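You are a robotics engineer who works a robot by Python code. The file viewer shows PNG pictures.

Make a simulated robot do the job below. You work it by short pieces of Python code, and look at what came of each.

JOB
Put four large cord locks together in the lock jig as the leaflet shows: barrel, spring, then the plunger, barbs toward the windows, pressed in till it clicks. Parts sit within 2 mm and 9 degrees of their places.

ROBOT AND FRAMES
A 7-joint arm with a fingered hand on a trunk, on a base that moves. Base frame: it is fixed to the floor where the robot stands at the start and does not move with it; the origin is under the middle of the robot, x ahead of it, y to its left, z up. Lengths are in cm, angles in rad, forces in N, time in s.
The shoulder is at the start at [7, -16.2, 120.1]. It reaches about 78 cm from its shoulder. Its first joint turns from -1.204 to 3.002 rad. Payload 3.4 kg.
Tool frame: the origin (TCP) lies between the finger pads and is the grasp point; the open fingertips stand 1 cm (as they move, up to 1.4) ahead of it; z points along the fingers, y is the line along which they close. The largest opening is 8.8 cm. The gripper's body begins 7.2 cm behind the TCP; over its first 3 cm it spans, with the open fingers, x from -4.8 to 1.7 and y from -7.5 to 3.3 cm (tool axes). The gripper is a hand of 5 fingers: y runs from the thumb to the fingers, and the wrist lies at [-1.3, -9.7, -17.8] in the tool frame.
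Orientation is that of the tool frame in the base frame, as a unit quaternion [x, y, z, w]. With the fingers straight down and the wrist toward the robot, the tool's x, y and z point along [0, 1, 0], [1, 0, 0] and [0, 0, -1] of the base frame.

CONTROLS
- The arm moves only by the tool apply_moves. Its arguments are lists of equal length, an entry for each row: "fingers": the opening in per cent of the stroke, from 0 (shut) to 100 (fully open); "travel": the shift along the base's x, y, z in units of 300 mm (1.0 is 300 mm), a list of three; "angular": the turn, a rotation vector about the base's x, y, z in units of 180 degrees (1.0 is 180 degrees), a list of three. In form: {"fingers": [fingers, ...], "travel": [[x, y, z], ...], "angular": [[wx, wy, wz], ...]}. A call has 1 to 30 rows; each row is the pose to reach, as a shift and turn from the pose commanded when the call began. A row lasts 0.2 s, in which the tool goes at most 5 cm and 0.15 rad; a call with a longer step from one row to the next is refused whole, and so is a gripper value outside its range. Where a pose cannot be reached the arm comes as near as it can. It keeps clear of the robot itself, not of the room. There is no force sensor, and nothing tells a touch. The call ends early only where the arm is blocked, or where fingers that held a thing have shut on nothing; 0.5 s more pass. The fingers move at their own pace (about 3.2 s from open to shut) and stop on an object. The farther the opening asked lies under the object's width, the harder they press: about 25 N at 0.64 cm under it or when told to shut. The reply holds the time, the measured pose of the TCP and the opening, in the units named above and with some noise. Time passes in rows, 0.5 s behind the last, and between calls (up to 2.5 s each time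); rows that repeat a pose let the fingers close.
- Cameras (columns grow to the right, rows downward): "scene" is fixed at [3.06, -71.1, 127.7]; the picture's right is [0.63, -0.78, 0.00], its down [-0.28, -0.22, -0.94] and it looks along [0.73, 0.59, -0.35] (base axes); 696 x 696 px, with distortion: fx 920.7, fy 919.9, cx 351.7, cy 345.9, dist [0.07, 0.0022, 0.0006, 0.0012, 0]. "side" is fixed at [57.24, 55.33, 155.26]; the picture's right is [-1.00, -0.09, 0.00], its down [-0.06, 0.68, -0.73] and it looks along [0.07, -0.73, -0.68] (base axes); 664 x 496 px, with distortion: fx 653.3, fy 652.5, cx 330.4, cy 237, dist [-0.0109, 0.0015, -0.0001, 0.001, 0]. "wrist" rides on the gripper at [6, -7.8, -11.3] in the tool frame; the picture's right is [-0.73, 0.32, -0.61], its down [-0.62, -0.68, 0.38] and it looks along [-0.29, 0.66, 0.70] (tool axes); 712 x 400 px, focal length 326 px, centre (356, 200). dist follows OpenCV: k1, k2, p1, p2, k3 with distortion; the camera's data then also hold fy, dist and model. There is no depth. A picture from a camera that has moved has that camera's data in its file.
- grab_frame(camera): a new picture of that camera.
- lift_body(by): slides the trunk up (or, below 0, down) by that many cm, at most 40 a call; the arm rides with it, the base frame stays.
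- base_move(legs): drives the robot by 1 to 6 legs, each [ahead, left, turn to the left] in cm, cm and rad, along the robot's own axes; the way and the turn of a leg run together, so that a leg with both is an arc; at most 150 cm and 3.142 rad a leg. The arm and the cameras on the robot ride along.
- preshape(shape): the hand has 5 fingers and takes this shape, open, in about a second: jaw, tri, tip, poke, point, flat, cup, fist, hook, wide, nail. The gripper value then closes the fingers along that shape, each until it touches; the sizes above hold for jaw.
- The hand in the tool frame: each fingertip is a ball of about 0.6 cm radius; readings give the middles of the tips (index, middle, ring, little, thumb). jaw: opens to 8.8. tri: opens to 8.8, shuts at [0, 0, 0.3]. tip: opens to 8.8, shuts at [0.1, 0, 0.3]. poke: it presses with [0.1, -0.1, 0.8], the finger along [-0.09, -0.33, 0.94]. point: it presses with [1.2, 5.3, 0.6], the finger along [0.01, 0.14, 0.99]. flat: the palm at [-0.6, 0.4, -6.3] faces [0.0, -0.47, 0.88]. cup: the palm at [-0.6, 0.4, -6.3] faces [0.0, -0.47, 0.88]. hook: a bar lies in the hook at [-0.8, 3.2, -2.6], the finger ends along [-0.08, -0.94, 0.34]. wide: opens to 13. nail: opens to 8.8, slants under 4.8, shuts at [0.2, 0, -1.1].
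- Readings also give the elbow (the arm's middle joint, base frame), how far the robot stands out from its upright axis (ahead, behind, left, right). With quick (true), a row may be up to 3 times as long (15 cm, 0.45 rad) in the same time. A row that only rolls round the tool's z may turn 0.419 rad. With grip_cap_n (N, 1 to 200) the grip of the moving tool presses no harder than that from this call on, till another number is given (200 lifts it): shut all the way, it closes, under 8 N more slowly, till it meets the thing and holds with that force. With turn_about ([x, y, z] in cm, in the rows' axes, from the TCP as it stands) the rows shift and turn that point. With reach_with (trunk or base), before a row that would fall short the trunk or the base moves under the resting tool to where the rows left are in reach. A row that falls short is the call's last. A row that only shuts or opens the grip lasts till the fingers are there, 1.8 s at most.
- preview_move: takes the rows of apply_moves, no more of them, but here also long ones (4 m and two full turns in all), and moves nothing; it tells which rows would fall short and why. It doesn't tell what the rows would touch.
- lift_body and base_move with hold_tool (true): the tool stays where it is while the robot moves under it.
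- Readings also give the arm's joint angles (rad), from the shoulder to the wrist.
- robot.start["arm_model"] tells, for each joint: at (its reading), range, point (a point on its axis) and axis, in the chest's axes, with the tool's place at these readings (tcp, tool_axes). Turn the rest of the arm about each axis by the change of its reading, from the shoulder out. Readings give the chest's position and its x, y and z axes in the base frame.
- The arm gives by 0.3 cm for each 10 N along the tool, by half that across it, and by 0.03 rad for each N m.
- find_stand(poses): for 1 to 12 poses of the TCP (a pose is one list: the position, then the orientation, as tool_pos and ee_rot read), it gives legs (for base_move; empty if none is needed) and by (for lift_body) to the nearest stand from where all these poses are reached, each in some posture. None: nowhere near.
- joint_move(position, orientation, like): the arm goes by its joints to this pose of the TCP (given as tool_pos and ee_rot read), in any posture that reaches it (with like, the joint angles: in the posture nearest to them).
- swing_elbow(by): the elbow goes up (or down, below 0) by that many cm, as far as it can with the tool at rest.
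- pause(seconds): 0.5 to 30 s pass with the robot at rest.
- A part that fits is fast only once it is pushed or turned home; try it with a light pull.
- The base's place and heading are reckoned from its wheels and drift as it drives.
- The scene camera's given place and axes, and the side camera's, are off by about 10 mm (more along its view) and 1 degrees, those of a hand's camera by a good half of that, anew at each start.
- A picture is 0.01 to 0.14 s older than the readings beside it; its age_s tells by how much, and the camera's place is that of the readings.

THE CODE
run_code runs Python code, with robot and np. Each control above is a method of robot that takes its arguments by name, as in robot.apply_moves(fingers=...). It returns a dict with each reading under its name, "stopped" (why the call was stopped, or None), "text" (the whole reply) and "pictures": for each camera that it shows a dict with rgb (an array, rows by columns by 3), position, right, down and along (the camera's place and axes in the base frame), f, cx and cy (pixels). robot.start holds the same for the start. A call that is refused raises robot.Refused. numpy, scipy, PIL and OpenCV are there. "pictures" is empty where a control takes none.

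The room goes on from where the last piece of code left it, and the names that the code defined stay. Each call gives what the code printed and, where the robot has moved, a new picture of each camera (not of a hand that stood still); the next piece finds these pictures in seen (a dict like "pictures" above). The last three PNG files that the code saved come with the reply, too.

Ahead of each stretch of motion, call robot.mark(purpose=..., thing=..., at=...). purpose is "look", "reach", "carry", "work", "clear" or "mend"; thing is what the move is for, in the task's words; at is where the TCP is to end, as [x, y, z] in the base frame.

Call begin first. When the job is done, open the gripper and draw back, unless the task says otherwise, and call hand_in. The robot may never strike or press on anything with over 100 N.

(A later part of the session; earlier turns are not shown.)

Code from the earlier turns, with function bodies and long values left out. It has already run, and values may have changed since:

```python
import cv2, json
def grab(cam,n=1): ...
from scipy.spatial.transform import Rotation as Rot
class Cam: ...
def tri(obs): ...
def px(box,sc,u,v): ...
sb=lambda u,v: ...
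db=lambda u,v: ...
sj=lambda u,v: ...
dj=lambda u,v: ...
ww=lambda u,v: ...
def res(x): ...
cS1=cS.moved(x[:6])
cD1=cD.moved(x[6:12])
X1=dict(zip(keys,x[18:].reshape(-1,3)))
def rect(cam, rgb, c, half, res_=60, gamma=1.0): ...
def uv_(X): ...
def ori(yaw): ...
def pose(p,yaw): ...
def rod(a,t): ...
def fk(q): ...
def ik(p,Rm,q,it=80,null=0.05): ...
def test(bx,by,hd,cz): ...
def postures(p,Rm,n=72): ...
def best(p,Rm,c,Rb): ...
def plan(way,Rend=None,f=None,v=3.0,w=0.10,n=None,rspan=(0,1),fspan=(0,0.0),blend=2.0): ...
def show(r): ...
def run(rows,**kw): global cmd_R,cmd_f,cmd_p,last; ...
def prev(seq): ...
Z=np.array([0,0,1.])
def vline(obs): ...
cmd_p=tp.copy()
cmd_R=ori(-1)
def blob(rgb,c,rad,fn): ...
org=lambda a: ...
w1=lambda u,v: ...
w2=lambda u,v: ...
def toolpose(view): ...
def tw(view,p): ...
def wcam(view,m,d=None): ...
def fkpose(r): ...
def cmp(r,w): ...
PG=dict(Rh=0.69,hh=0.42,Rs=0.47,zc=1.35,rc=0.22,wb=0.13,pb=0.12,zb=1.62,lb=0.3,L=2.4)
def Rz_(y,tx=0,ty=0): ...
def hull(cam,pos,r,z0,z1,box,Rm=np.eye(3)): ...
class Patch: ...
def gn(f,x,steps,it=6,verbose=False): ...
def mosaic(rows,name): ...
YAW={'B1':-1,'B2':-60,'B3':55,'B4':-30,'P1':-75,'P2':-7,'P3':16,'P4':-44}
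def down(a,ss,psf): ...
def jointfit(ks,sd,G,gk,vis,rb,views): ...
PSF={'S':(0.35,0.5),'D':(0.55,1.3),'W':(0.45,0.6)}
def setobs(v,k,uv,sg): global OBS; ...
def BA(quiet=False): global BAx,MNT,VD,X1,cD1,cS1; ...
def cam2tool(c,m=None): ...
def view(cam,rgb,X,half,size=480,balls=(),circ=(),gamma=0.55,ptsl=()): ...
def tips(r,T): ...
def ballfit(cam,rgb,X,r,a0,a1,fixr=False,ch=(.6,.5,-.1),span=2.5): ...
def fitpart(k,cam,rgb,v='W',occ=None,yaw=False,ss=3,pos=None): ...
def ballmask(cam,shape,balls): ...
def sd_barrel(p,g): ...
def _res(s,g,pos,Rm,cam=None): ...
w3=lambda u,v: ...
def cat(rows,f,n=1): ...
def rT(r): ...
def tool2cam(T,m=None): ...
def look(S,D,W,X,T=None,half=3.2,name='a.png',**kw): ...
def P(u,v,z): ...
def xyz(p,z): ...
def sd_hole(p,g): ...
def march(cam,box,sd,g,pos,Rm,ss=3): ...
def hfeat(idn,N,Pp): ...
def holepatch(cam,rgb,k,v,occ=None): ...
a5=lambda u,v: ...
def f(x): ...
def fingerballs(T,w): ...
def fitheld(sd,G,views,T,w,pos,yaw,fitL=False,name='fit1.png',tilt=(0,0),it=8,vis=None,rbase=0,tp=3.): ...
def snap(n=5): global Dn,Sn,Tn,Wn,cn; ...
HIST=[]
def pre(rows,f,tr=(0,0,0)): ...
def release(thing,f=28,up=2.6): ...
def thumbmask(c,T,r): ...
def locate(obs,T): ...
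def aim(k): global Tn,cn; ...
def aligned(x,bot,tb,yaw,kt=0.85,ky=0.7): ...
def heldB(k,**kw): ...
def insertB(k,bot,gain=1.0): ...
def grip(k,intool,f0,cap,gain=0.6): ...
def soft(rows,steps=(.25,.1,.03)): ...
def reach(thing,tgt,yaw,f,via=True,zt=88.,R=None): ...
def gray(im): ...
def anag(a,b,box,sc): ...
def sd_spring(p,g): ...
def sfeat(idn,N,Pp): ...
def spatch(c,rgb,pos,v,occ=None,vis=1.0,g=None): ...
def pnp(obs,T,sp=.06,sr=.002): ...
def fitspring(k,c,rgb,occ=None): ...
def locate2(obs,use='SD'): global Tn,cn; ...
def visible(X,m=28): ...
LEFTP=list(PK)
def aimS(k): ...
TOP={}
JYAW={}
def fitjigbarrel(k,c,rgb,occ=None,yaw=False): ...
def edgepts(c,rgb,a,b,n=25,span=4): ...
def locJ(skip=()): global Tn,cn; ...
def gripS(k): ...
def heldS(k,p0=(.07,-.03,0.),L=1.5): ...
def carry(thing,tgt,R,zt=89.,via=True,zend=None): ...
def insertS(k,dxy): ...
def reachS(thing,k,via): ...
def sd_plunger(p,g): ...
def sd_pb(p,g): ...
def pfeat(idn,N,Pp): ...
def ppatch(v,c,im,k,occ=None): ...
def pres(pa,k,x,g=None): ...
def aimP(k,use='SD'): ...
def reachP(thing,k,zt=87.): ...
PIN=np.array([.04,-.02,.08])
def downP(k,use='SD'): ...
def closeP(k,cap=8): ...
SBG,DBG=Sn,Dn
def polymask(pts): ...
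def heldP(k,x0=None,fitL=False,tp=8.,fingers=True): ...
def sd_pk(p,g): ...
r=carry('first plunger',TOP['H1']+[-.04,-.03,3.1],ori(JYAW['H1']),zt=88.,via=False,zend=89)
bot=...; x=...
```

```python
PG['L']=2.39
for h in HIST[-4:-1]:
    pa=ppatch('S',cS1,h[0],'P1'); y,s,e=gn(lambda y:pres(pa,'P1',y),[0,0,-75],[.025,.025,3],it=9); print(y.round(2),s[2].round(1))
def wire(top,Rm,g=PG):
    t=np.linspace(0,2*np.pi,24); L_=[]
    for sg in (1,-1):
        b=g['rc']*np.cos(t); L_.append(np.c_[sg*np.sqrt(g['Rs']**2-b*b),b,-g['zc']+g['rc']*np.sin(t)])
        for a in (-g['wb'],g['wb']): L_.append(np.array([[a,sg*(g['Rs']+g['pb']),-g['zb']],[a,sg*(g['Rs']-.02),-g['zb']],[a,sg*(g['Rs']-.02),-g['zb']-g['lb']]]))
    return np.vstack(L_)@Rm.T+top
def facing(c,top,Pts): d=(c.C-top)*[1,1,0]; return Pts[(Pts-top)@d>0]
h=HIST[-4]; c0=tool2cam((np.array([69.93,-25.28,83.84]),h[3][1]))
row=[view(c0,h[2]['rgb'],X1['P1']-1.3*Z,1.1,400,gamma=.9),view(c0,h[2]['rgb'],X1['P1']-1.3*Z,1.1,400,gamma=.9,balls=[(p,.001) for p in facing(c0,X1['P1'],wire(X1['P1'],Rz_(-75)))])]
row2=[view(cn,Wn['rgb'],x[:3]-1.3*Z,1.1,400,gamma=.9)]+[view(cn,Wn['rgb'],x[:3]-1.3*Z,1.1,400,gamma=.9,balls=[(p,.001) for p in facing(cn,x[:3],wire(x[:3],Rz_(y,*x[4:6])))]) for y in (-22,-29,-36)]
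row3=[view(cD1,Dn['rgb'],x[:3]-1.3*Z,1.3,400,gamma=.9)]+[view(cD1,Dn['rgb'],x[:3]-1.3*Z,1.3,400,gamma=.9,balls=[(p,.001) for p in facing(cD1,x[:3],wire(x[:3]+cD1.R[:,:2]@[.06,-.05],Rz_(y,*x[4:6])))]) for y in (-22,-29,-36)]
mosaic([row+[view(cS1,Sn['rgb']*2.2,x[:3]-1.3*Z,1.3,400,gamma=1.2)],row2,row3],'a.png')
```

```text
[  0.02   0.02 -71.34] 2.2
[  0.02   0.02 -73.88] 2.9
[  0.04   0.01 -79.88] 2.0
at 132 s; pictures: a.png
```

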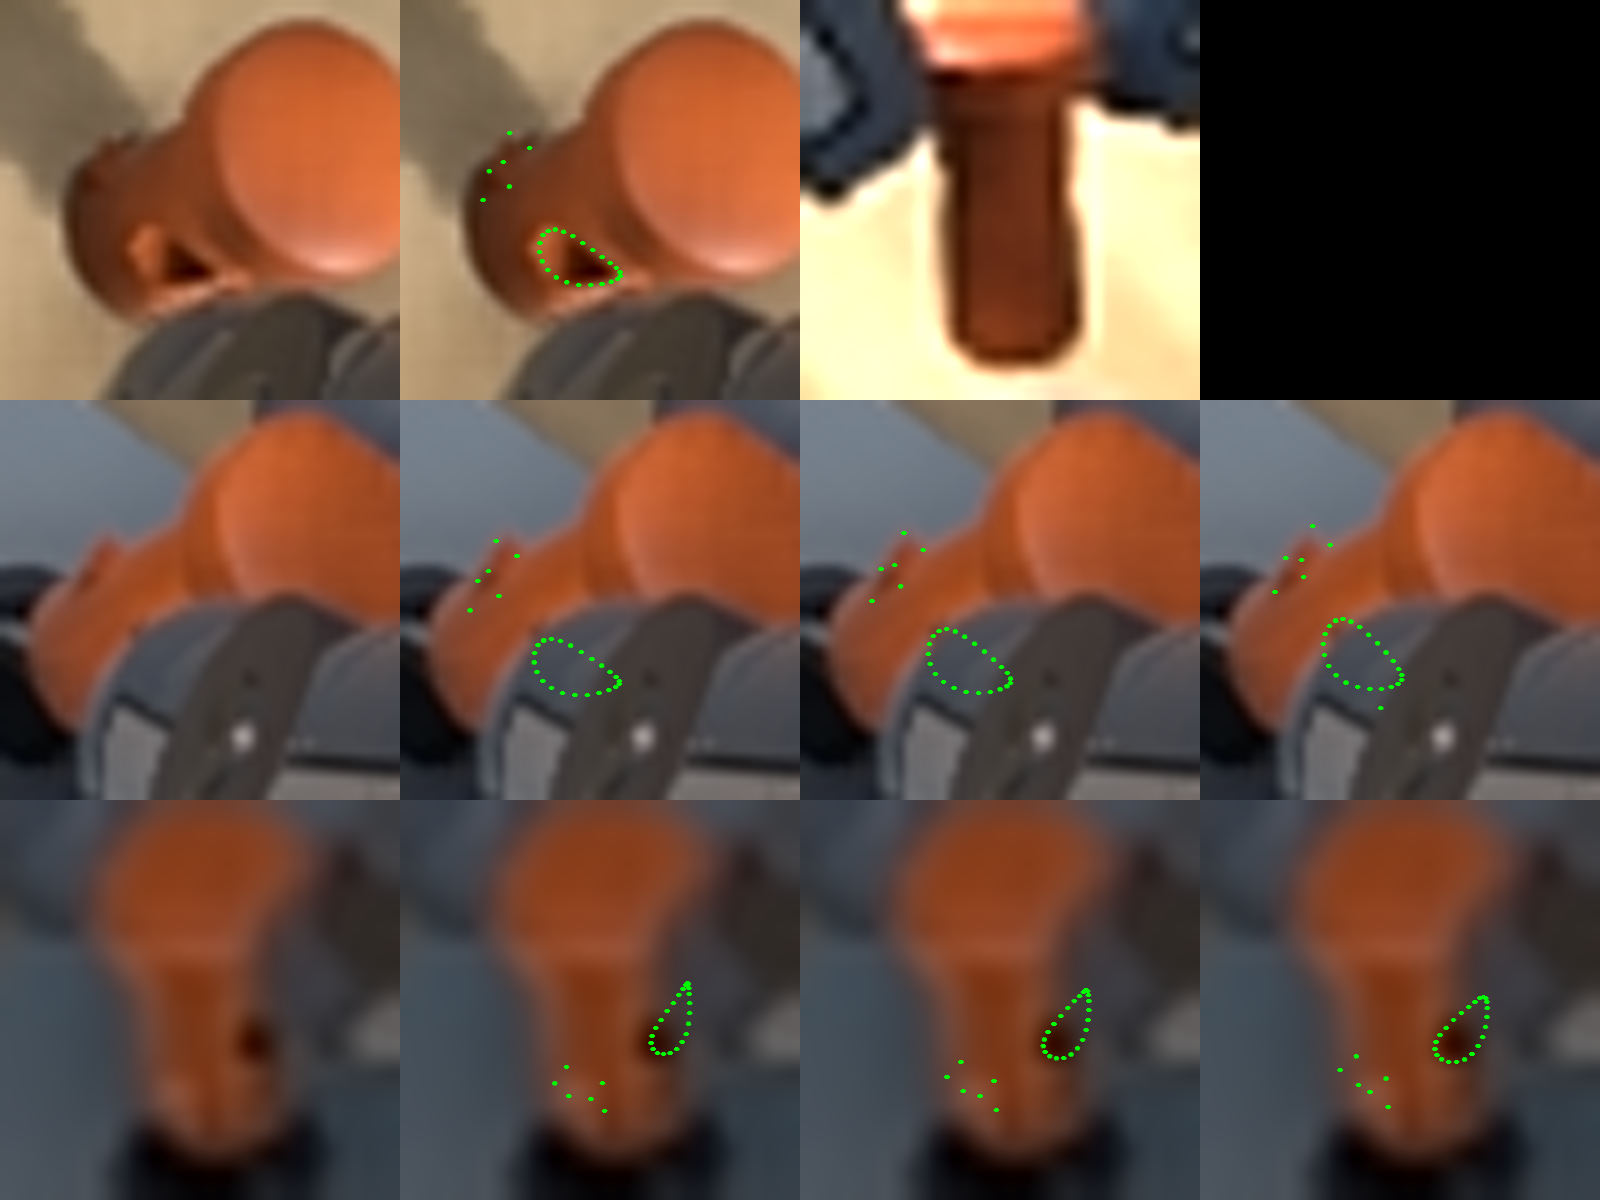

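```python
x[3]=-28.
p,R=aligned(x,bot,TOP['H1']+.2*Z,-23.5,kt=.7,ky=1)
run(plan([p],R,n=3)); snap(); locJ(); x,bot=heldP('H1')
look(Sn,Dn,Wn,TOP['H1']+1.1*Z,Tn,half=2.2,name='a.png')
```

```text
t 132.9 stop None pos [68.31, 3.24, 86.86] err [0.07 0.08 0.06] rerr [-0.22  0.06 -0.29] gap 1.27 tips [0.07, 0.96, 0.26] [-0.08, -1.2, 0.23] 
   q [1.653, 0.026, -2.258, 1.712, 0.944, -1.271, 2.309] elbow uv [ 58.9   7.5 121. ] chest [19.54, -0.12, 120.45]
locJ [68.31  3.14 86.83] d [-0.02 -0.06 -0.02] cmd-tool [-0.07  0.02 -0.03] res [-0.  0.] edge 0.35
top [68.29  3.16 86.83] yaw,tilt [-26.2   0.1   0.3] L 2.39 bot-mouth [-0.01 -0.09  0.25] top in tool [ 0.01 -0.03 -0.01] rms 0.8 
 per view [([0.0, 0.0, -28.1], 2.8), ([0.02, 0.01, -26.84], 5.2), ([0.0, -0.0, -25.62], 1.5)]
at 133 s; pictures: scene, wrist, side, fit1.png, a.png
```

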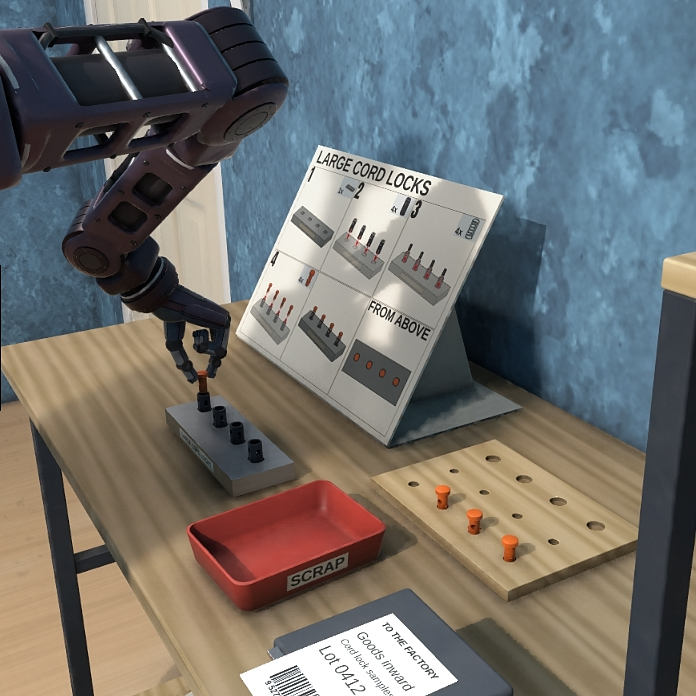

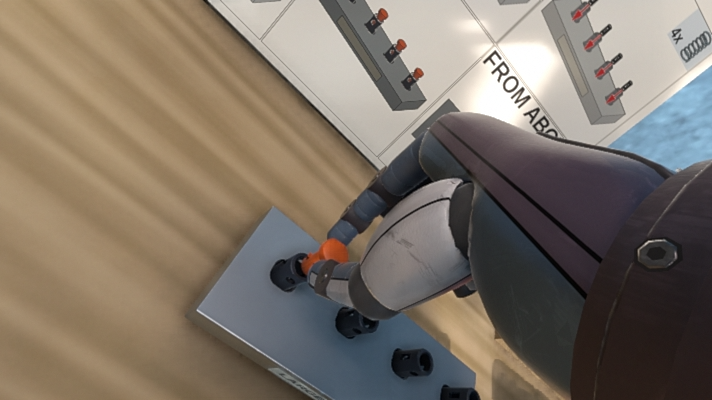

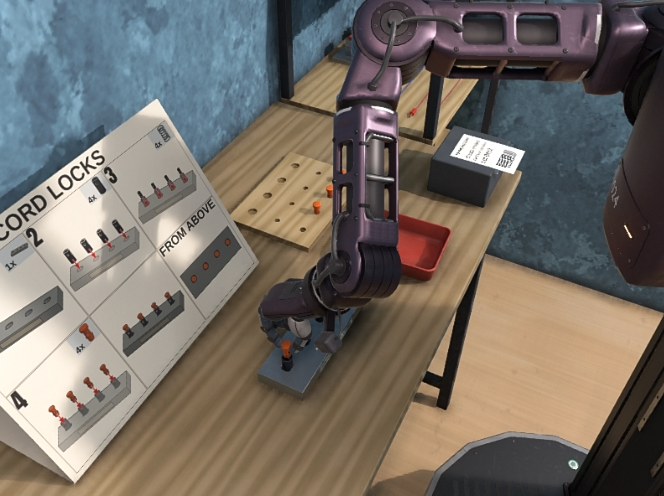

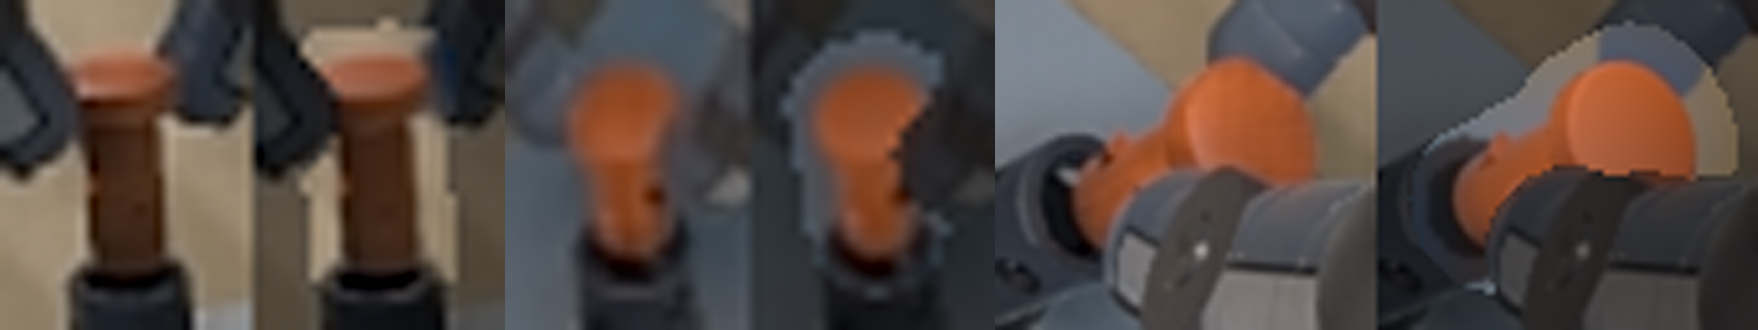

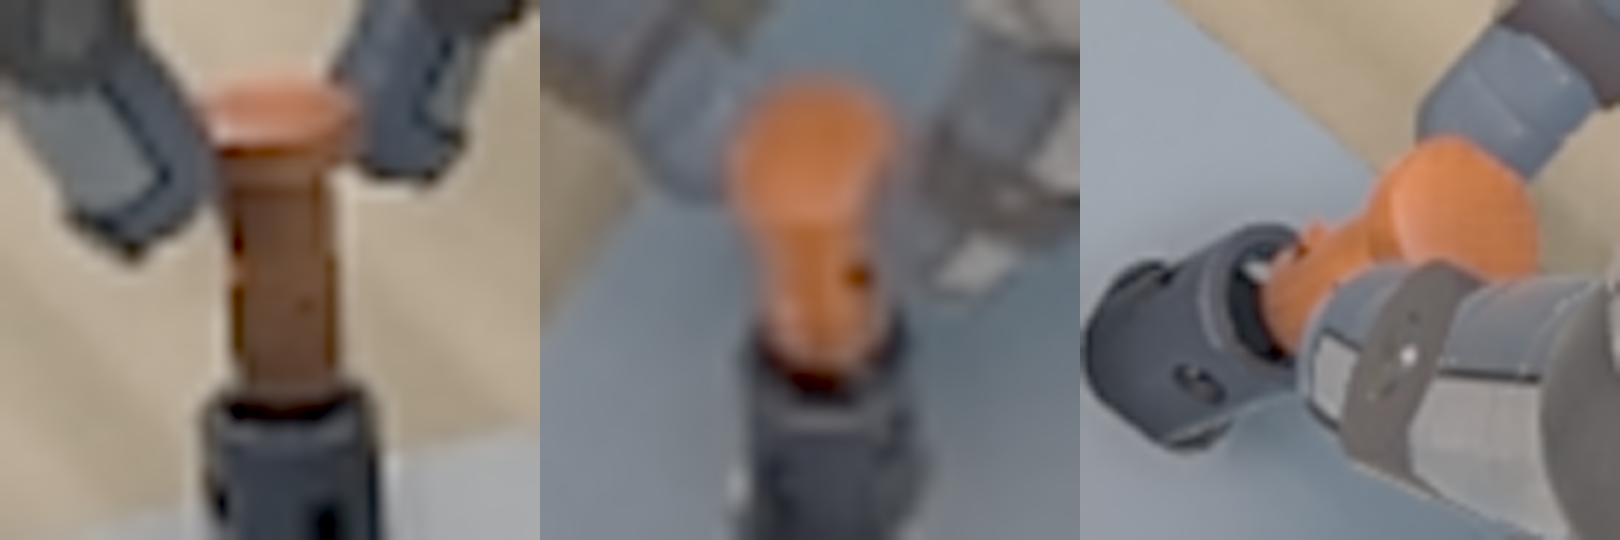

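```python
p0=cmd_p.copy(); dxy=np.array([.0,.05,0]); R=Rot.from_euler('z',1.5,degrees=True)*cmd_R
run(plan([p0+dxy-.1*Z,p0+dxy-.87*Z],R,v=.25,blend=.05,rspan=(0,.3))); snap(); locJ(); x,bot=heldP('H1',tp=3)
look(Sn,Dn,Wn,TOP['H1']+.6*Z,Tn,half=2.2,name='a.png')
```

```text
t 134.4 stop None pos [68.28, 3.37, 86.08] err [0.04 0.16 0.15] rerr [ 0.1   0.02 -0.14] gap 1.27 tips [0.07, 0.96, 0.26] [-0.08, -1.2, 0.23] 
   q [1.635, 0.026, -2.267, 1.7, 0.918, -1.251, 2.297] elbow uv [ 58.9   7.6 120.7] chest [19.5, -0.11, 120.45]
locJ [68.33  3.25 86.07] d [ 0.04 -0.09 -0.02] cmd-tool [-0.09 -0.05 -0.15] res [-0.1 -0.1] edge 0.41
top [68.32  3.31 86.14] yaw,tilt [-24.2  -3.5   1.3] L 2.39 bot-mouth [-0.01 -0.09 -0.44] top in tool [ 0.05 -0.03 -0.06] rms 0.75 
 per view [([0.0, -0.02, -25.96], 2.5), ([0.04, -0.01, -28.04], 6.5), ([-0.01, 0.0, -26.79], 2.8)]
at 134 s; pictures: scene, wrist, side, fit1.png, a.png
```

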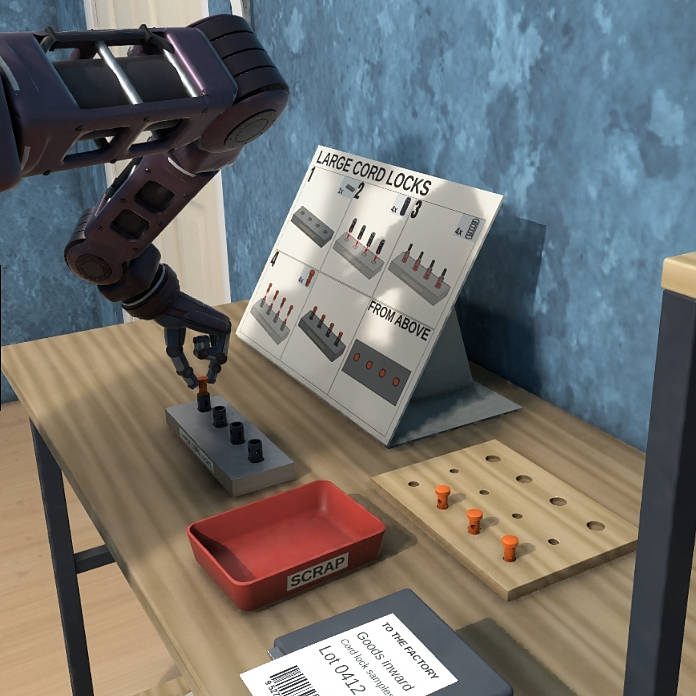

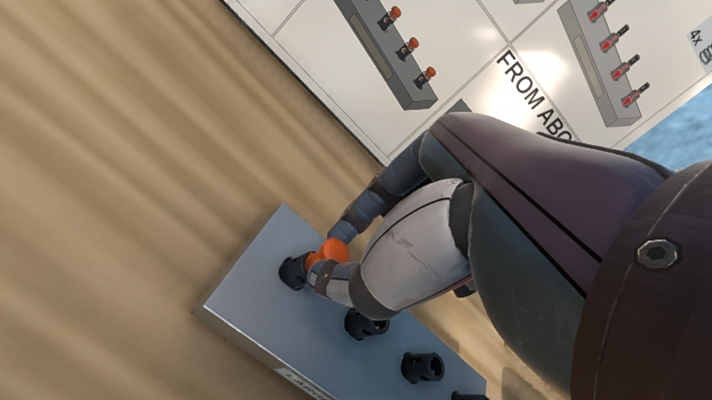

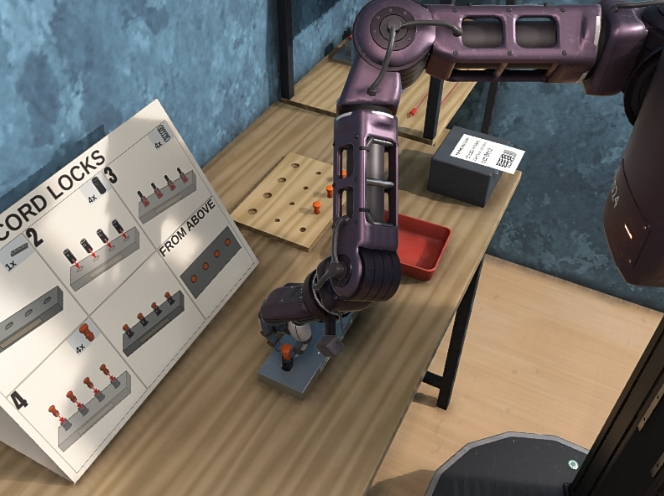

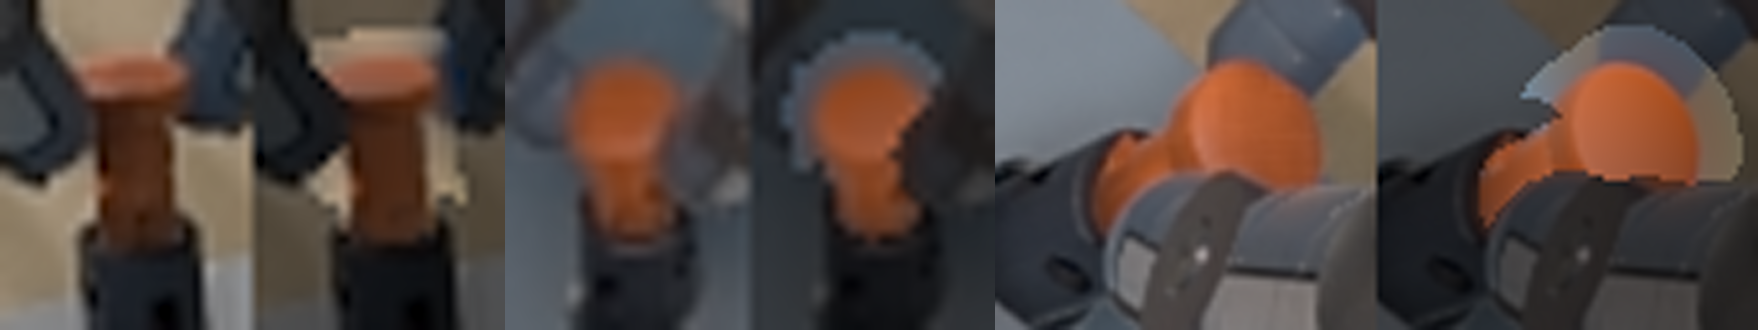

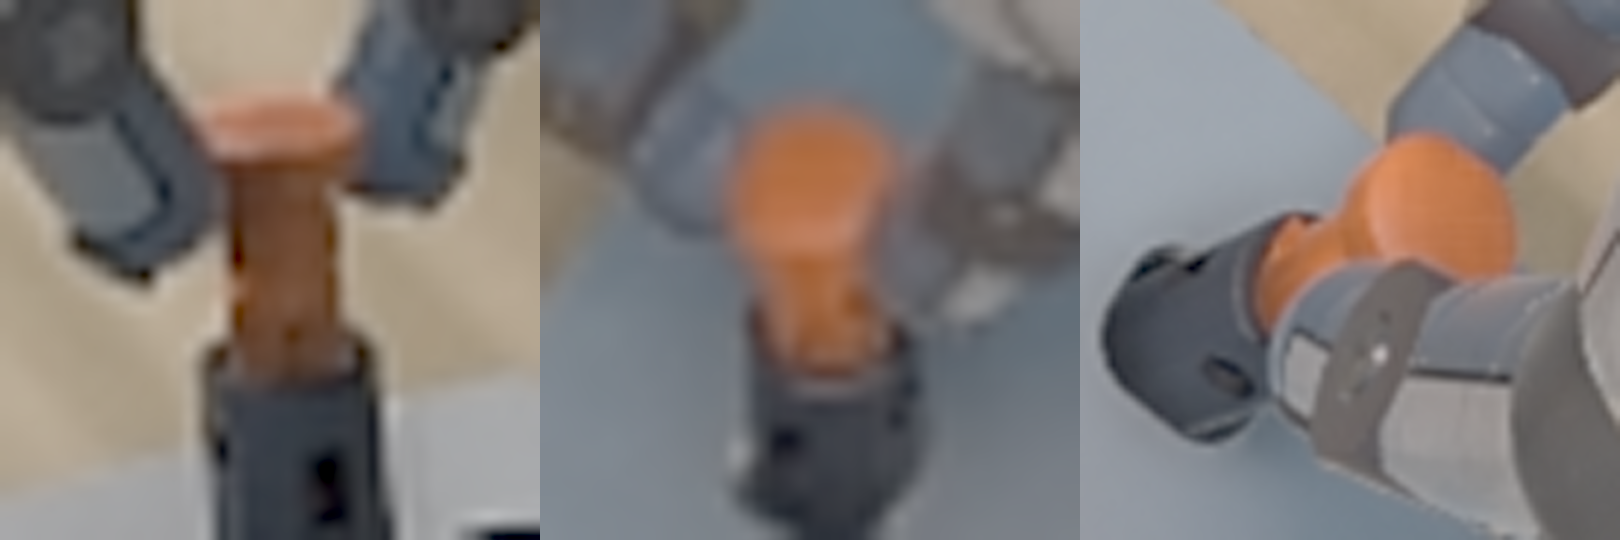

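```python
robot.mark(purpose='work',thing='first plunger',at=xyz(cmd_p,85.1).round(1).tolist())
run(plan([cmd_p-.4*Z],n=3)); snap(); locJ(); x,bot=heldP('H1',tp=1.5)
look(Sn,Dn,Wn,TOP['H1']+.6*Z,Tn,half=2.2,name='a.png')
```

```text
t 135.3 stop None pos [68.24, 3.38, 85.67] err [-0.    0.17  0.14] rerr [ 0.19  0.08 -0.07] gap 1.28 tips [0.07, 0.96, 0.26] [-0.08, -1.2, 0.23] 
   q [1.623, 0.024, -2.271, 1.693, 0.909, -1.248, 2.299] elbow uv [ 58.7   7.5 120.3] chest [19.49, -0.1, 120.45]
locJ [68.29  3.28 85.65] d [ 0.01 -0.06 -0.  ] cmd-tool [-0.05 -0.07 -0.12] res [-0. -0.] edge 0.34
top [68.28  3.29 85.77] yaw,tilt [-29.5  -3.2   1. ] L 2.39 bot-mouth [-0.04 -0.09 -0.81] top in tool [ 0.01 -0.   -0.12] rms 0.8 
 per view [([0.0, -0.03, -25.95], 6.1), ([0.07, -0.03, -23.62], 13.3), ([0.01, -0.01, -32.31], 2.3)]
at 135 s; pictures: scene, wrist, side, fit1.png, a.png
```

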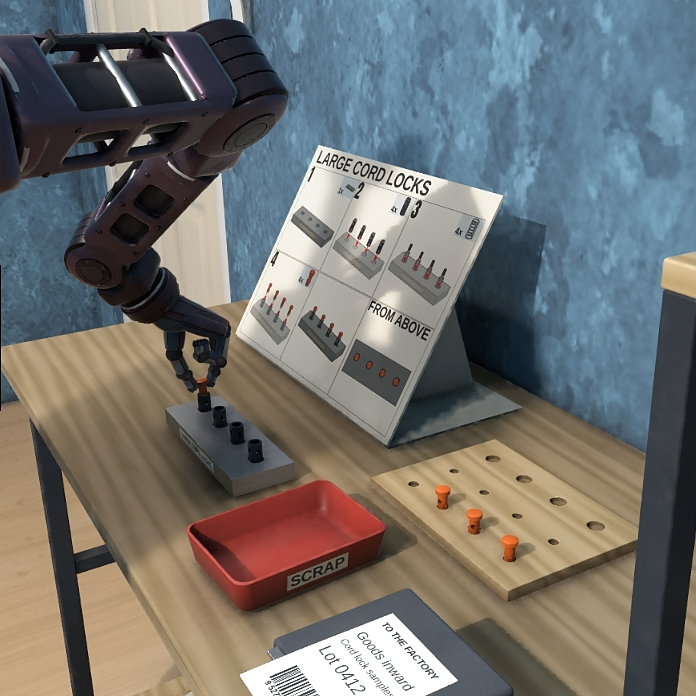

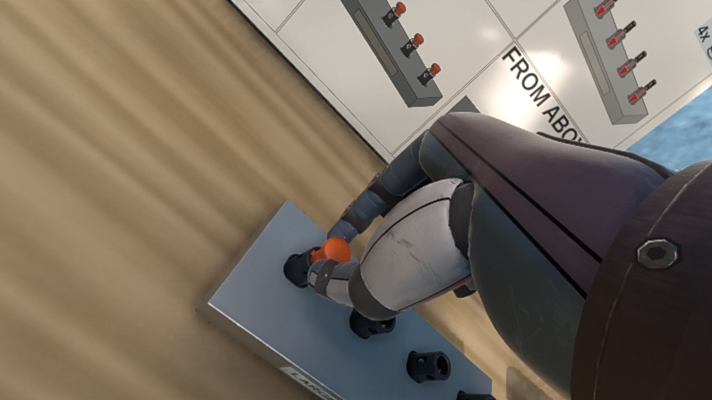

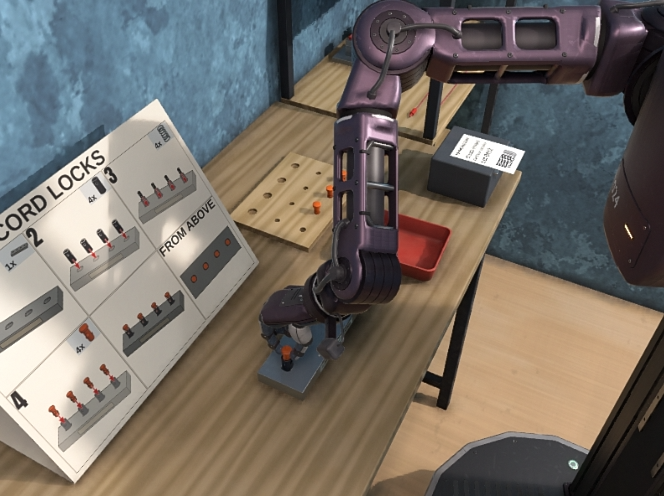

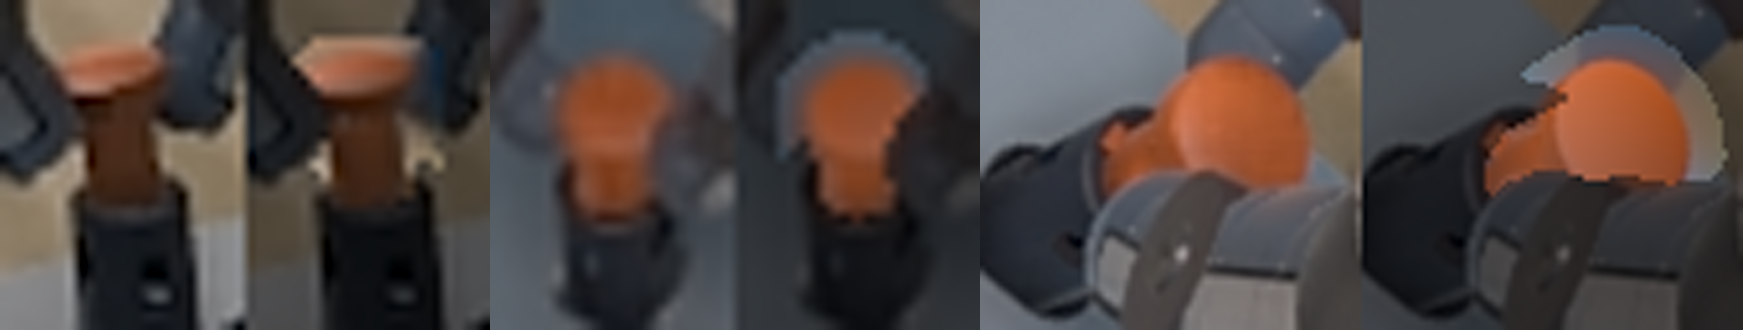

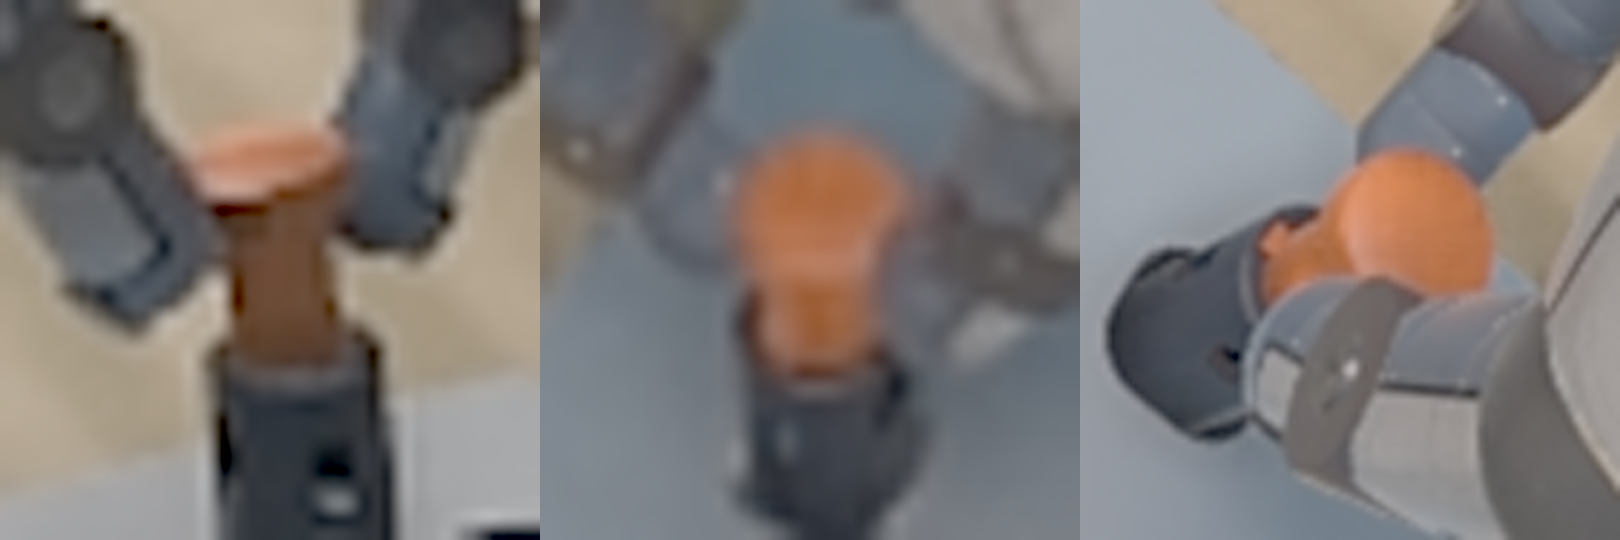

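```python
release('first plunger',28,1.9); snap(); locJ(skip=['H1']); x,bot=heldP('H1',x0=np.r_[TOP['H1']+1.55*Z,-24,0,0,PG['L']],tp=1.5,fingers=False)
look(Sn,Dn,Wn,TOP['H1']+.4*Z,Tn,half=2.0,name='a.png')
```

```text
t 137.1 stop None pos [68.33, 3.26, 87.38] err [ 0.09  0.05 -0.05] rerr [ 0.19  0.08 -0.14] gap 2.52 tips [-0.02, 1.8, 0.32] [0.01, -1.92, 0.39] 
   q [1.688, 0.028, -2.267, 1.737, 0.956, -1.246, 2.3] elbow uv [ 58.7   7.4 122.1] chest [19.49, -0.2, 120.09]
locJ [68.3   3.2  87.37] d [-0.04 -0.04 -0.01] cmd-tool [-0.06  0.01  0.06] res [-0.   0.1] edge 0.4
top [68.23  3.35 85.82] yaw,tilt [-27.3  -3.3  -1.5] L 2.39 bot-mouth [ 0.01 -0.04 -0.76] top in tool [ 0.14 -0.13  1.55] rms 0.56 
 per view [([0.0, 0.01, -32.84], 2.0), ([0.01, -0.04, -31.71], 5.5), ([-0.0, -0.0, -25.6], 1.0)]
at 137 s; pictures: scene, wrist, side, fit1.png, a.png
```

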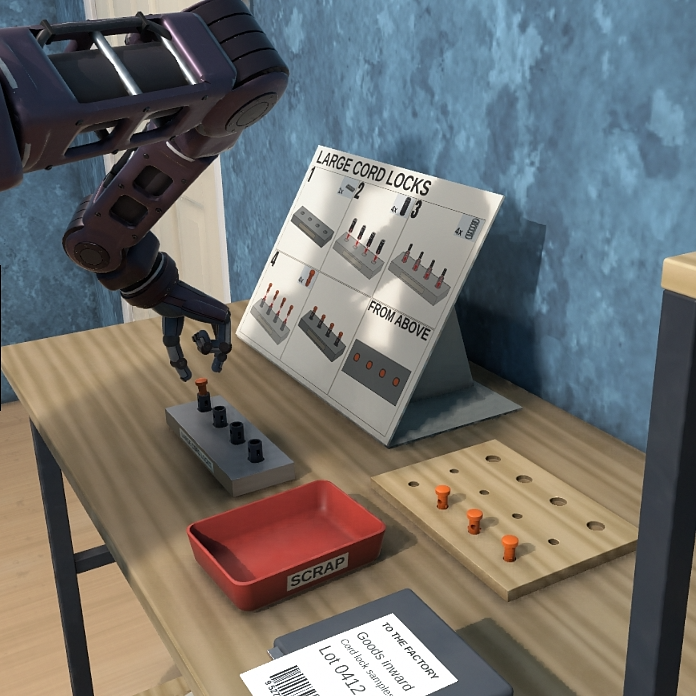

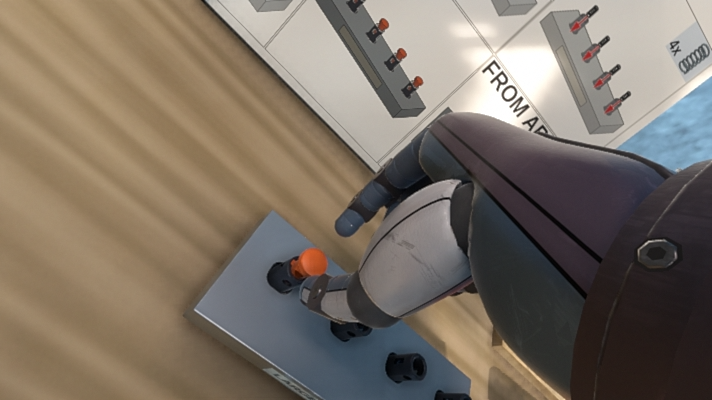

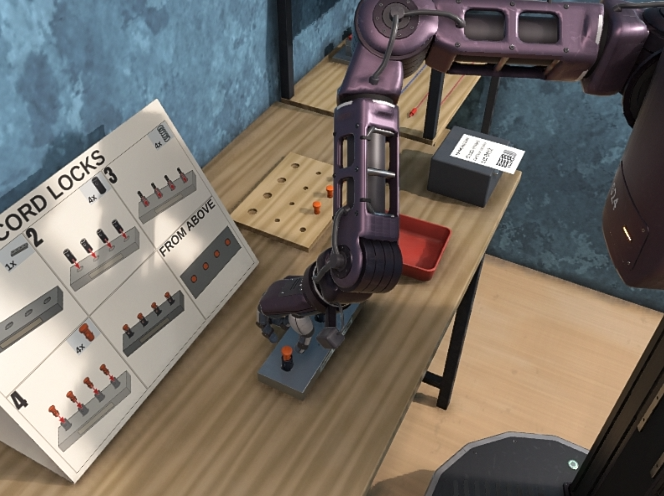

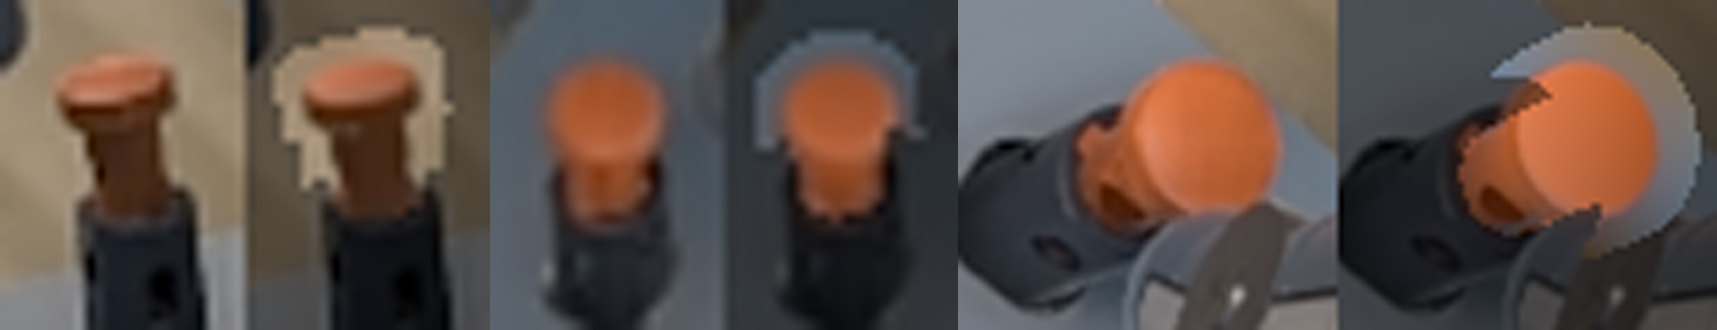

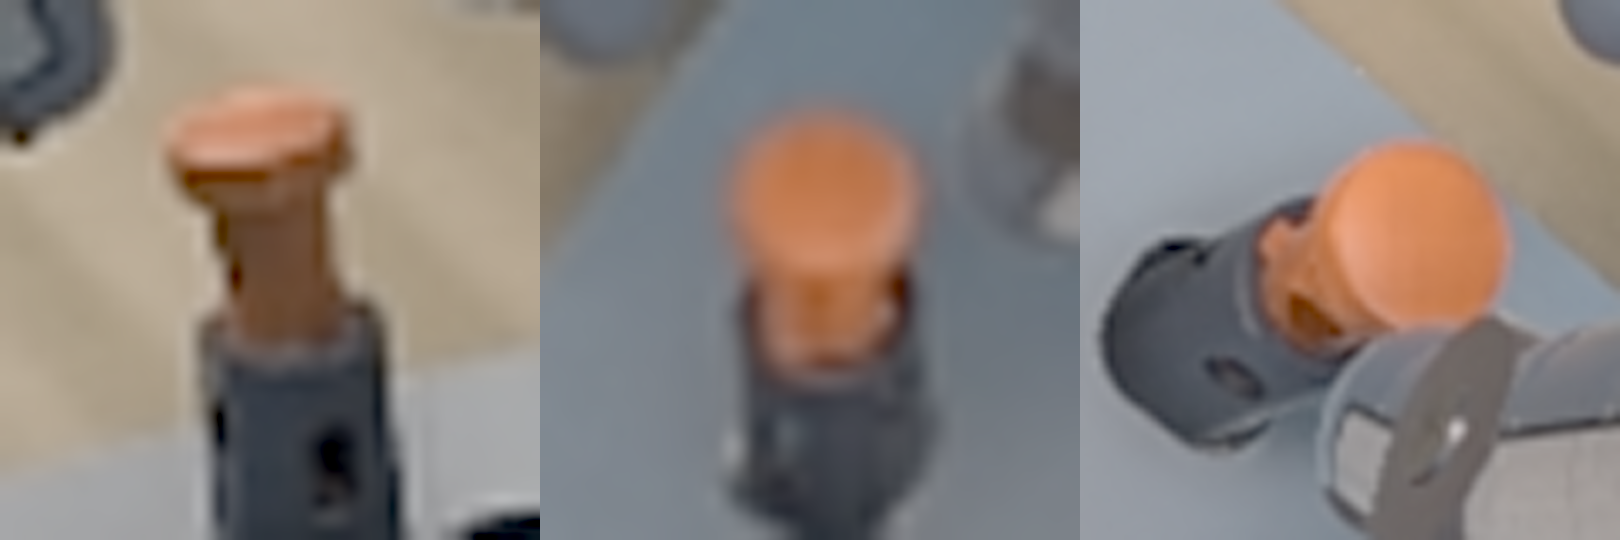

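```python
PT_={'H1':x.copy()}
def reachP(thing,k,zt=87.6,use='SD'):
    r=reach(thing,X1[k]+[-.02,-.02,.45],YAW[k],28,via=False,zt=zt)
    if r: snap(5); aimP(k,use)
reachP('second plunger','P2')
```

```text
t 141.0 stop None pos [68.04, -29.83, 83.41] err [-0.04  0.17 -0.2 ] rerr [ 0.08 -0.09 -0.15] gap 2.52 tips [-0.02, 1.8, 0.32] [0.01, -1.92, 0.39] 
   q [1.454, 1.126, -2.124, 1.833, 0.485, -0.712, 1.501] elbow uv [ 54.7 -24.8 117.1] chest [19.66, -0.27, 120.28]
tool [ 68.1  -29.91  83.51] d [0.04 0.   0.06] index [0.   1.78 0.31] cmd-tool [-0.02 -0.09  0.1 ] res [-0.  -0.2  0.   0.1 -0.2  0.6  0.3  0.1]
P2 yaw -5.0 in tool [-0.07  0.01  0.35]
at 141 s; pictures: scene, wrist, side, fit0.png, a.png
```

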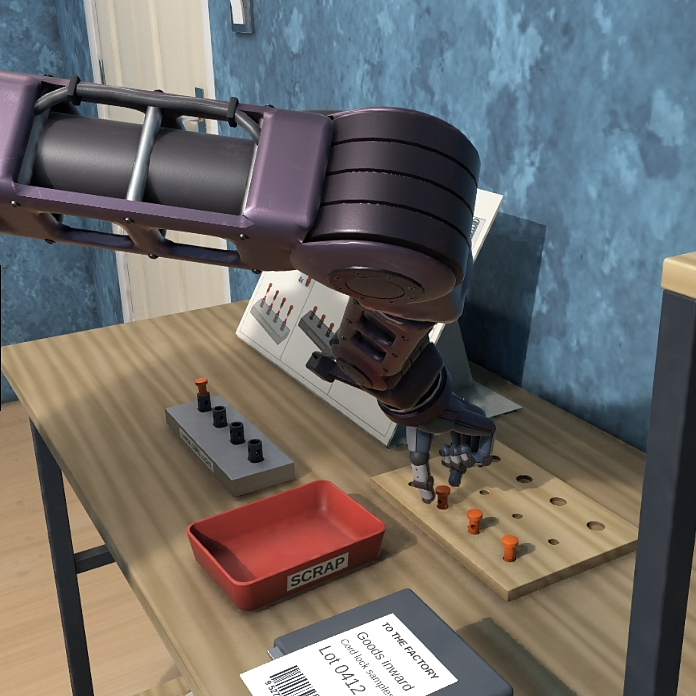

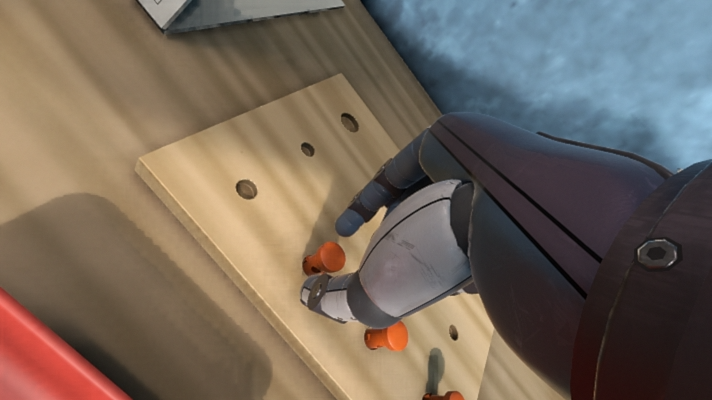

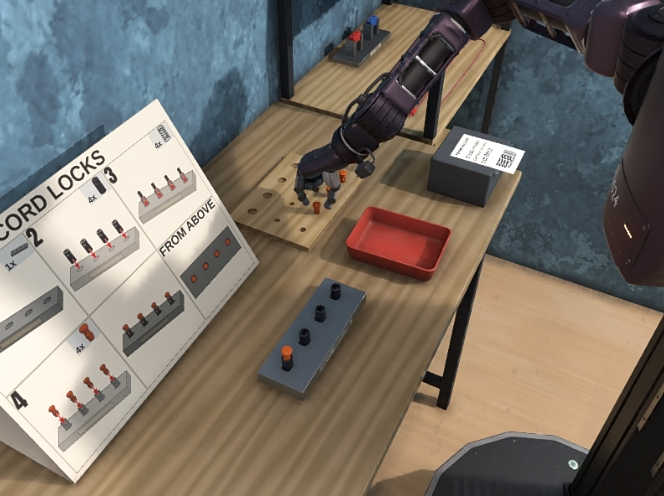

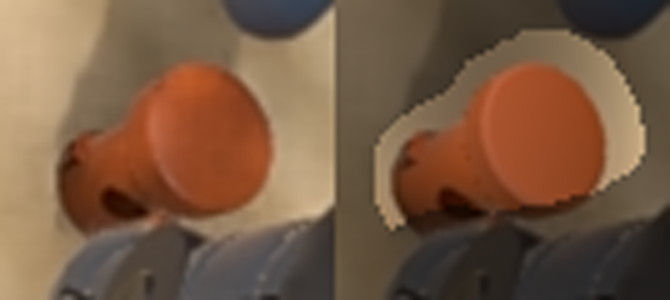

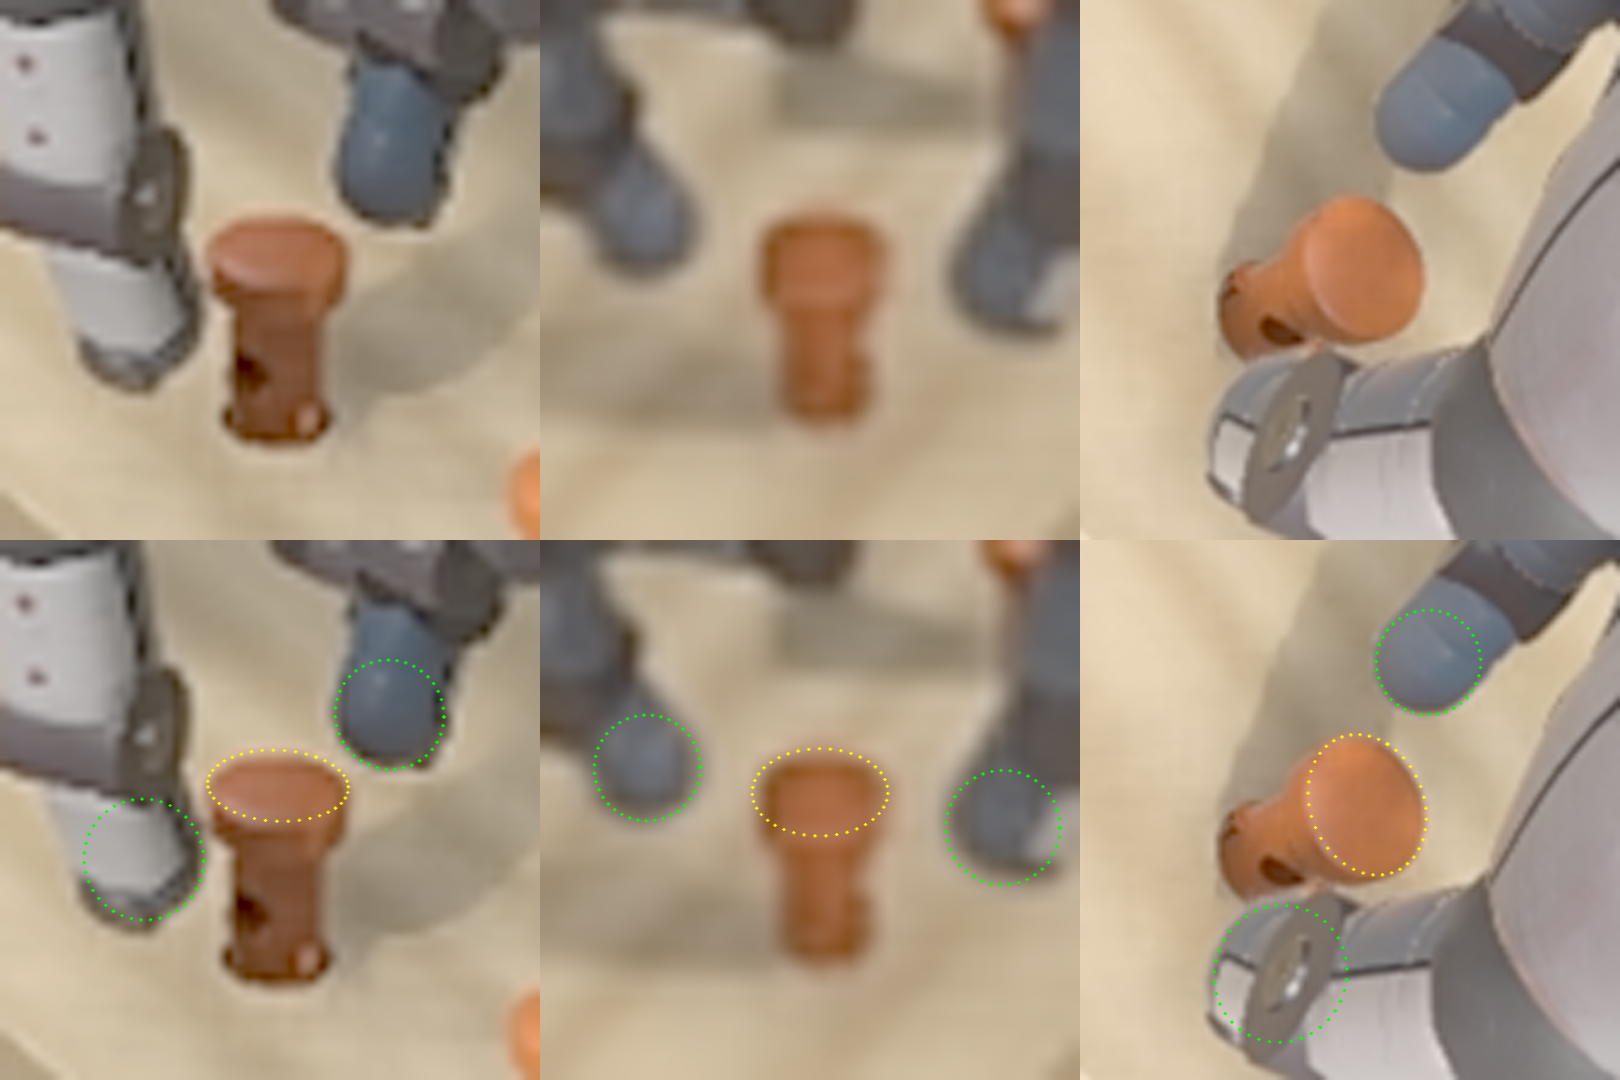

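```python
PIN=np.array([.03,-.03,.07])
def gripP(k,cap=8,dyaw=0):
    R=Rot.from_euler('z',dyaw,degrees=True)*cmd_R
    tgt=X1[k]-R.apply(PIN)+.6*(cmd_p-Tn[0])-.03*Z
    run(cat(plan([tgt],R,20,n=3),0),grip_cap_n=cap); snap(4)
    look(Sn,Dn,Wn,X1[k]-.5*Z,Tn,half=2.3,name='b.png')
    pa=ppatch('S',cS1,Sn,k,occ=ballmask(cS1,(696,696),fingerballs(Tn,1.1))); y,s,e=gn(lambda y:pres(pa,k,y),[0,0,YAW[k]],[.025,.025,3],it=9); print('after grip',y.round(2),s[2].round(1))
gripP('P2')
```

```text
t 143.0 stop None pos [68.15, -30.05, 83.28] err [0.04 0.02 0.02] rerr [ 0.08 -0.09 -0.15] gap 1.31 tips [0.1, 1.12, 0.41] [-0.04, -1.16, 0.24] 
   q [1.447, 1.124, -2.122, 1.824, 0.48, -0.703, 1.504] elbow uv [ 54.5 -24.8 116.7] chest [19.65, -0.3, 120.28]
after grip [ 0.01  0.01 -3.64] 1.5
at 143 s; pictures: scene, wrist, side, b.png
```

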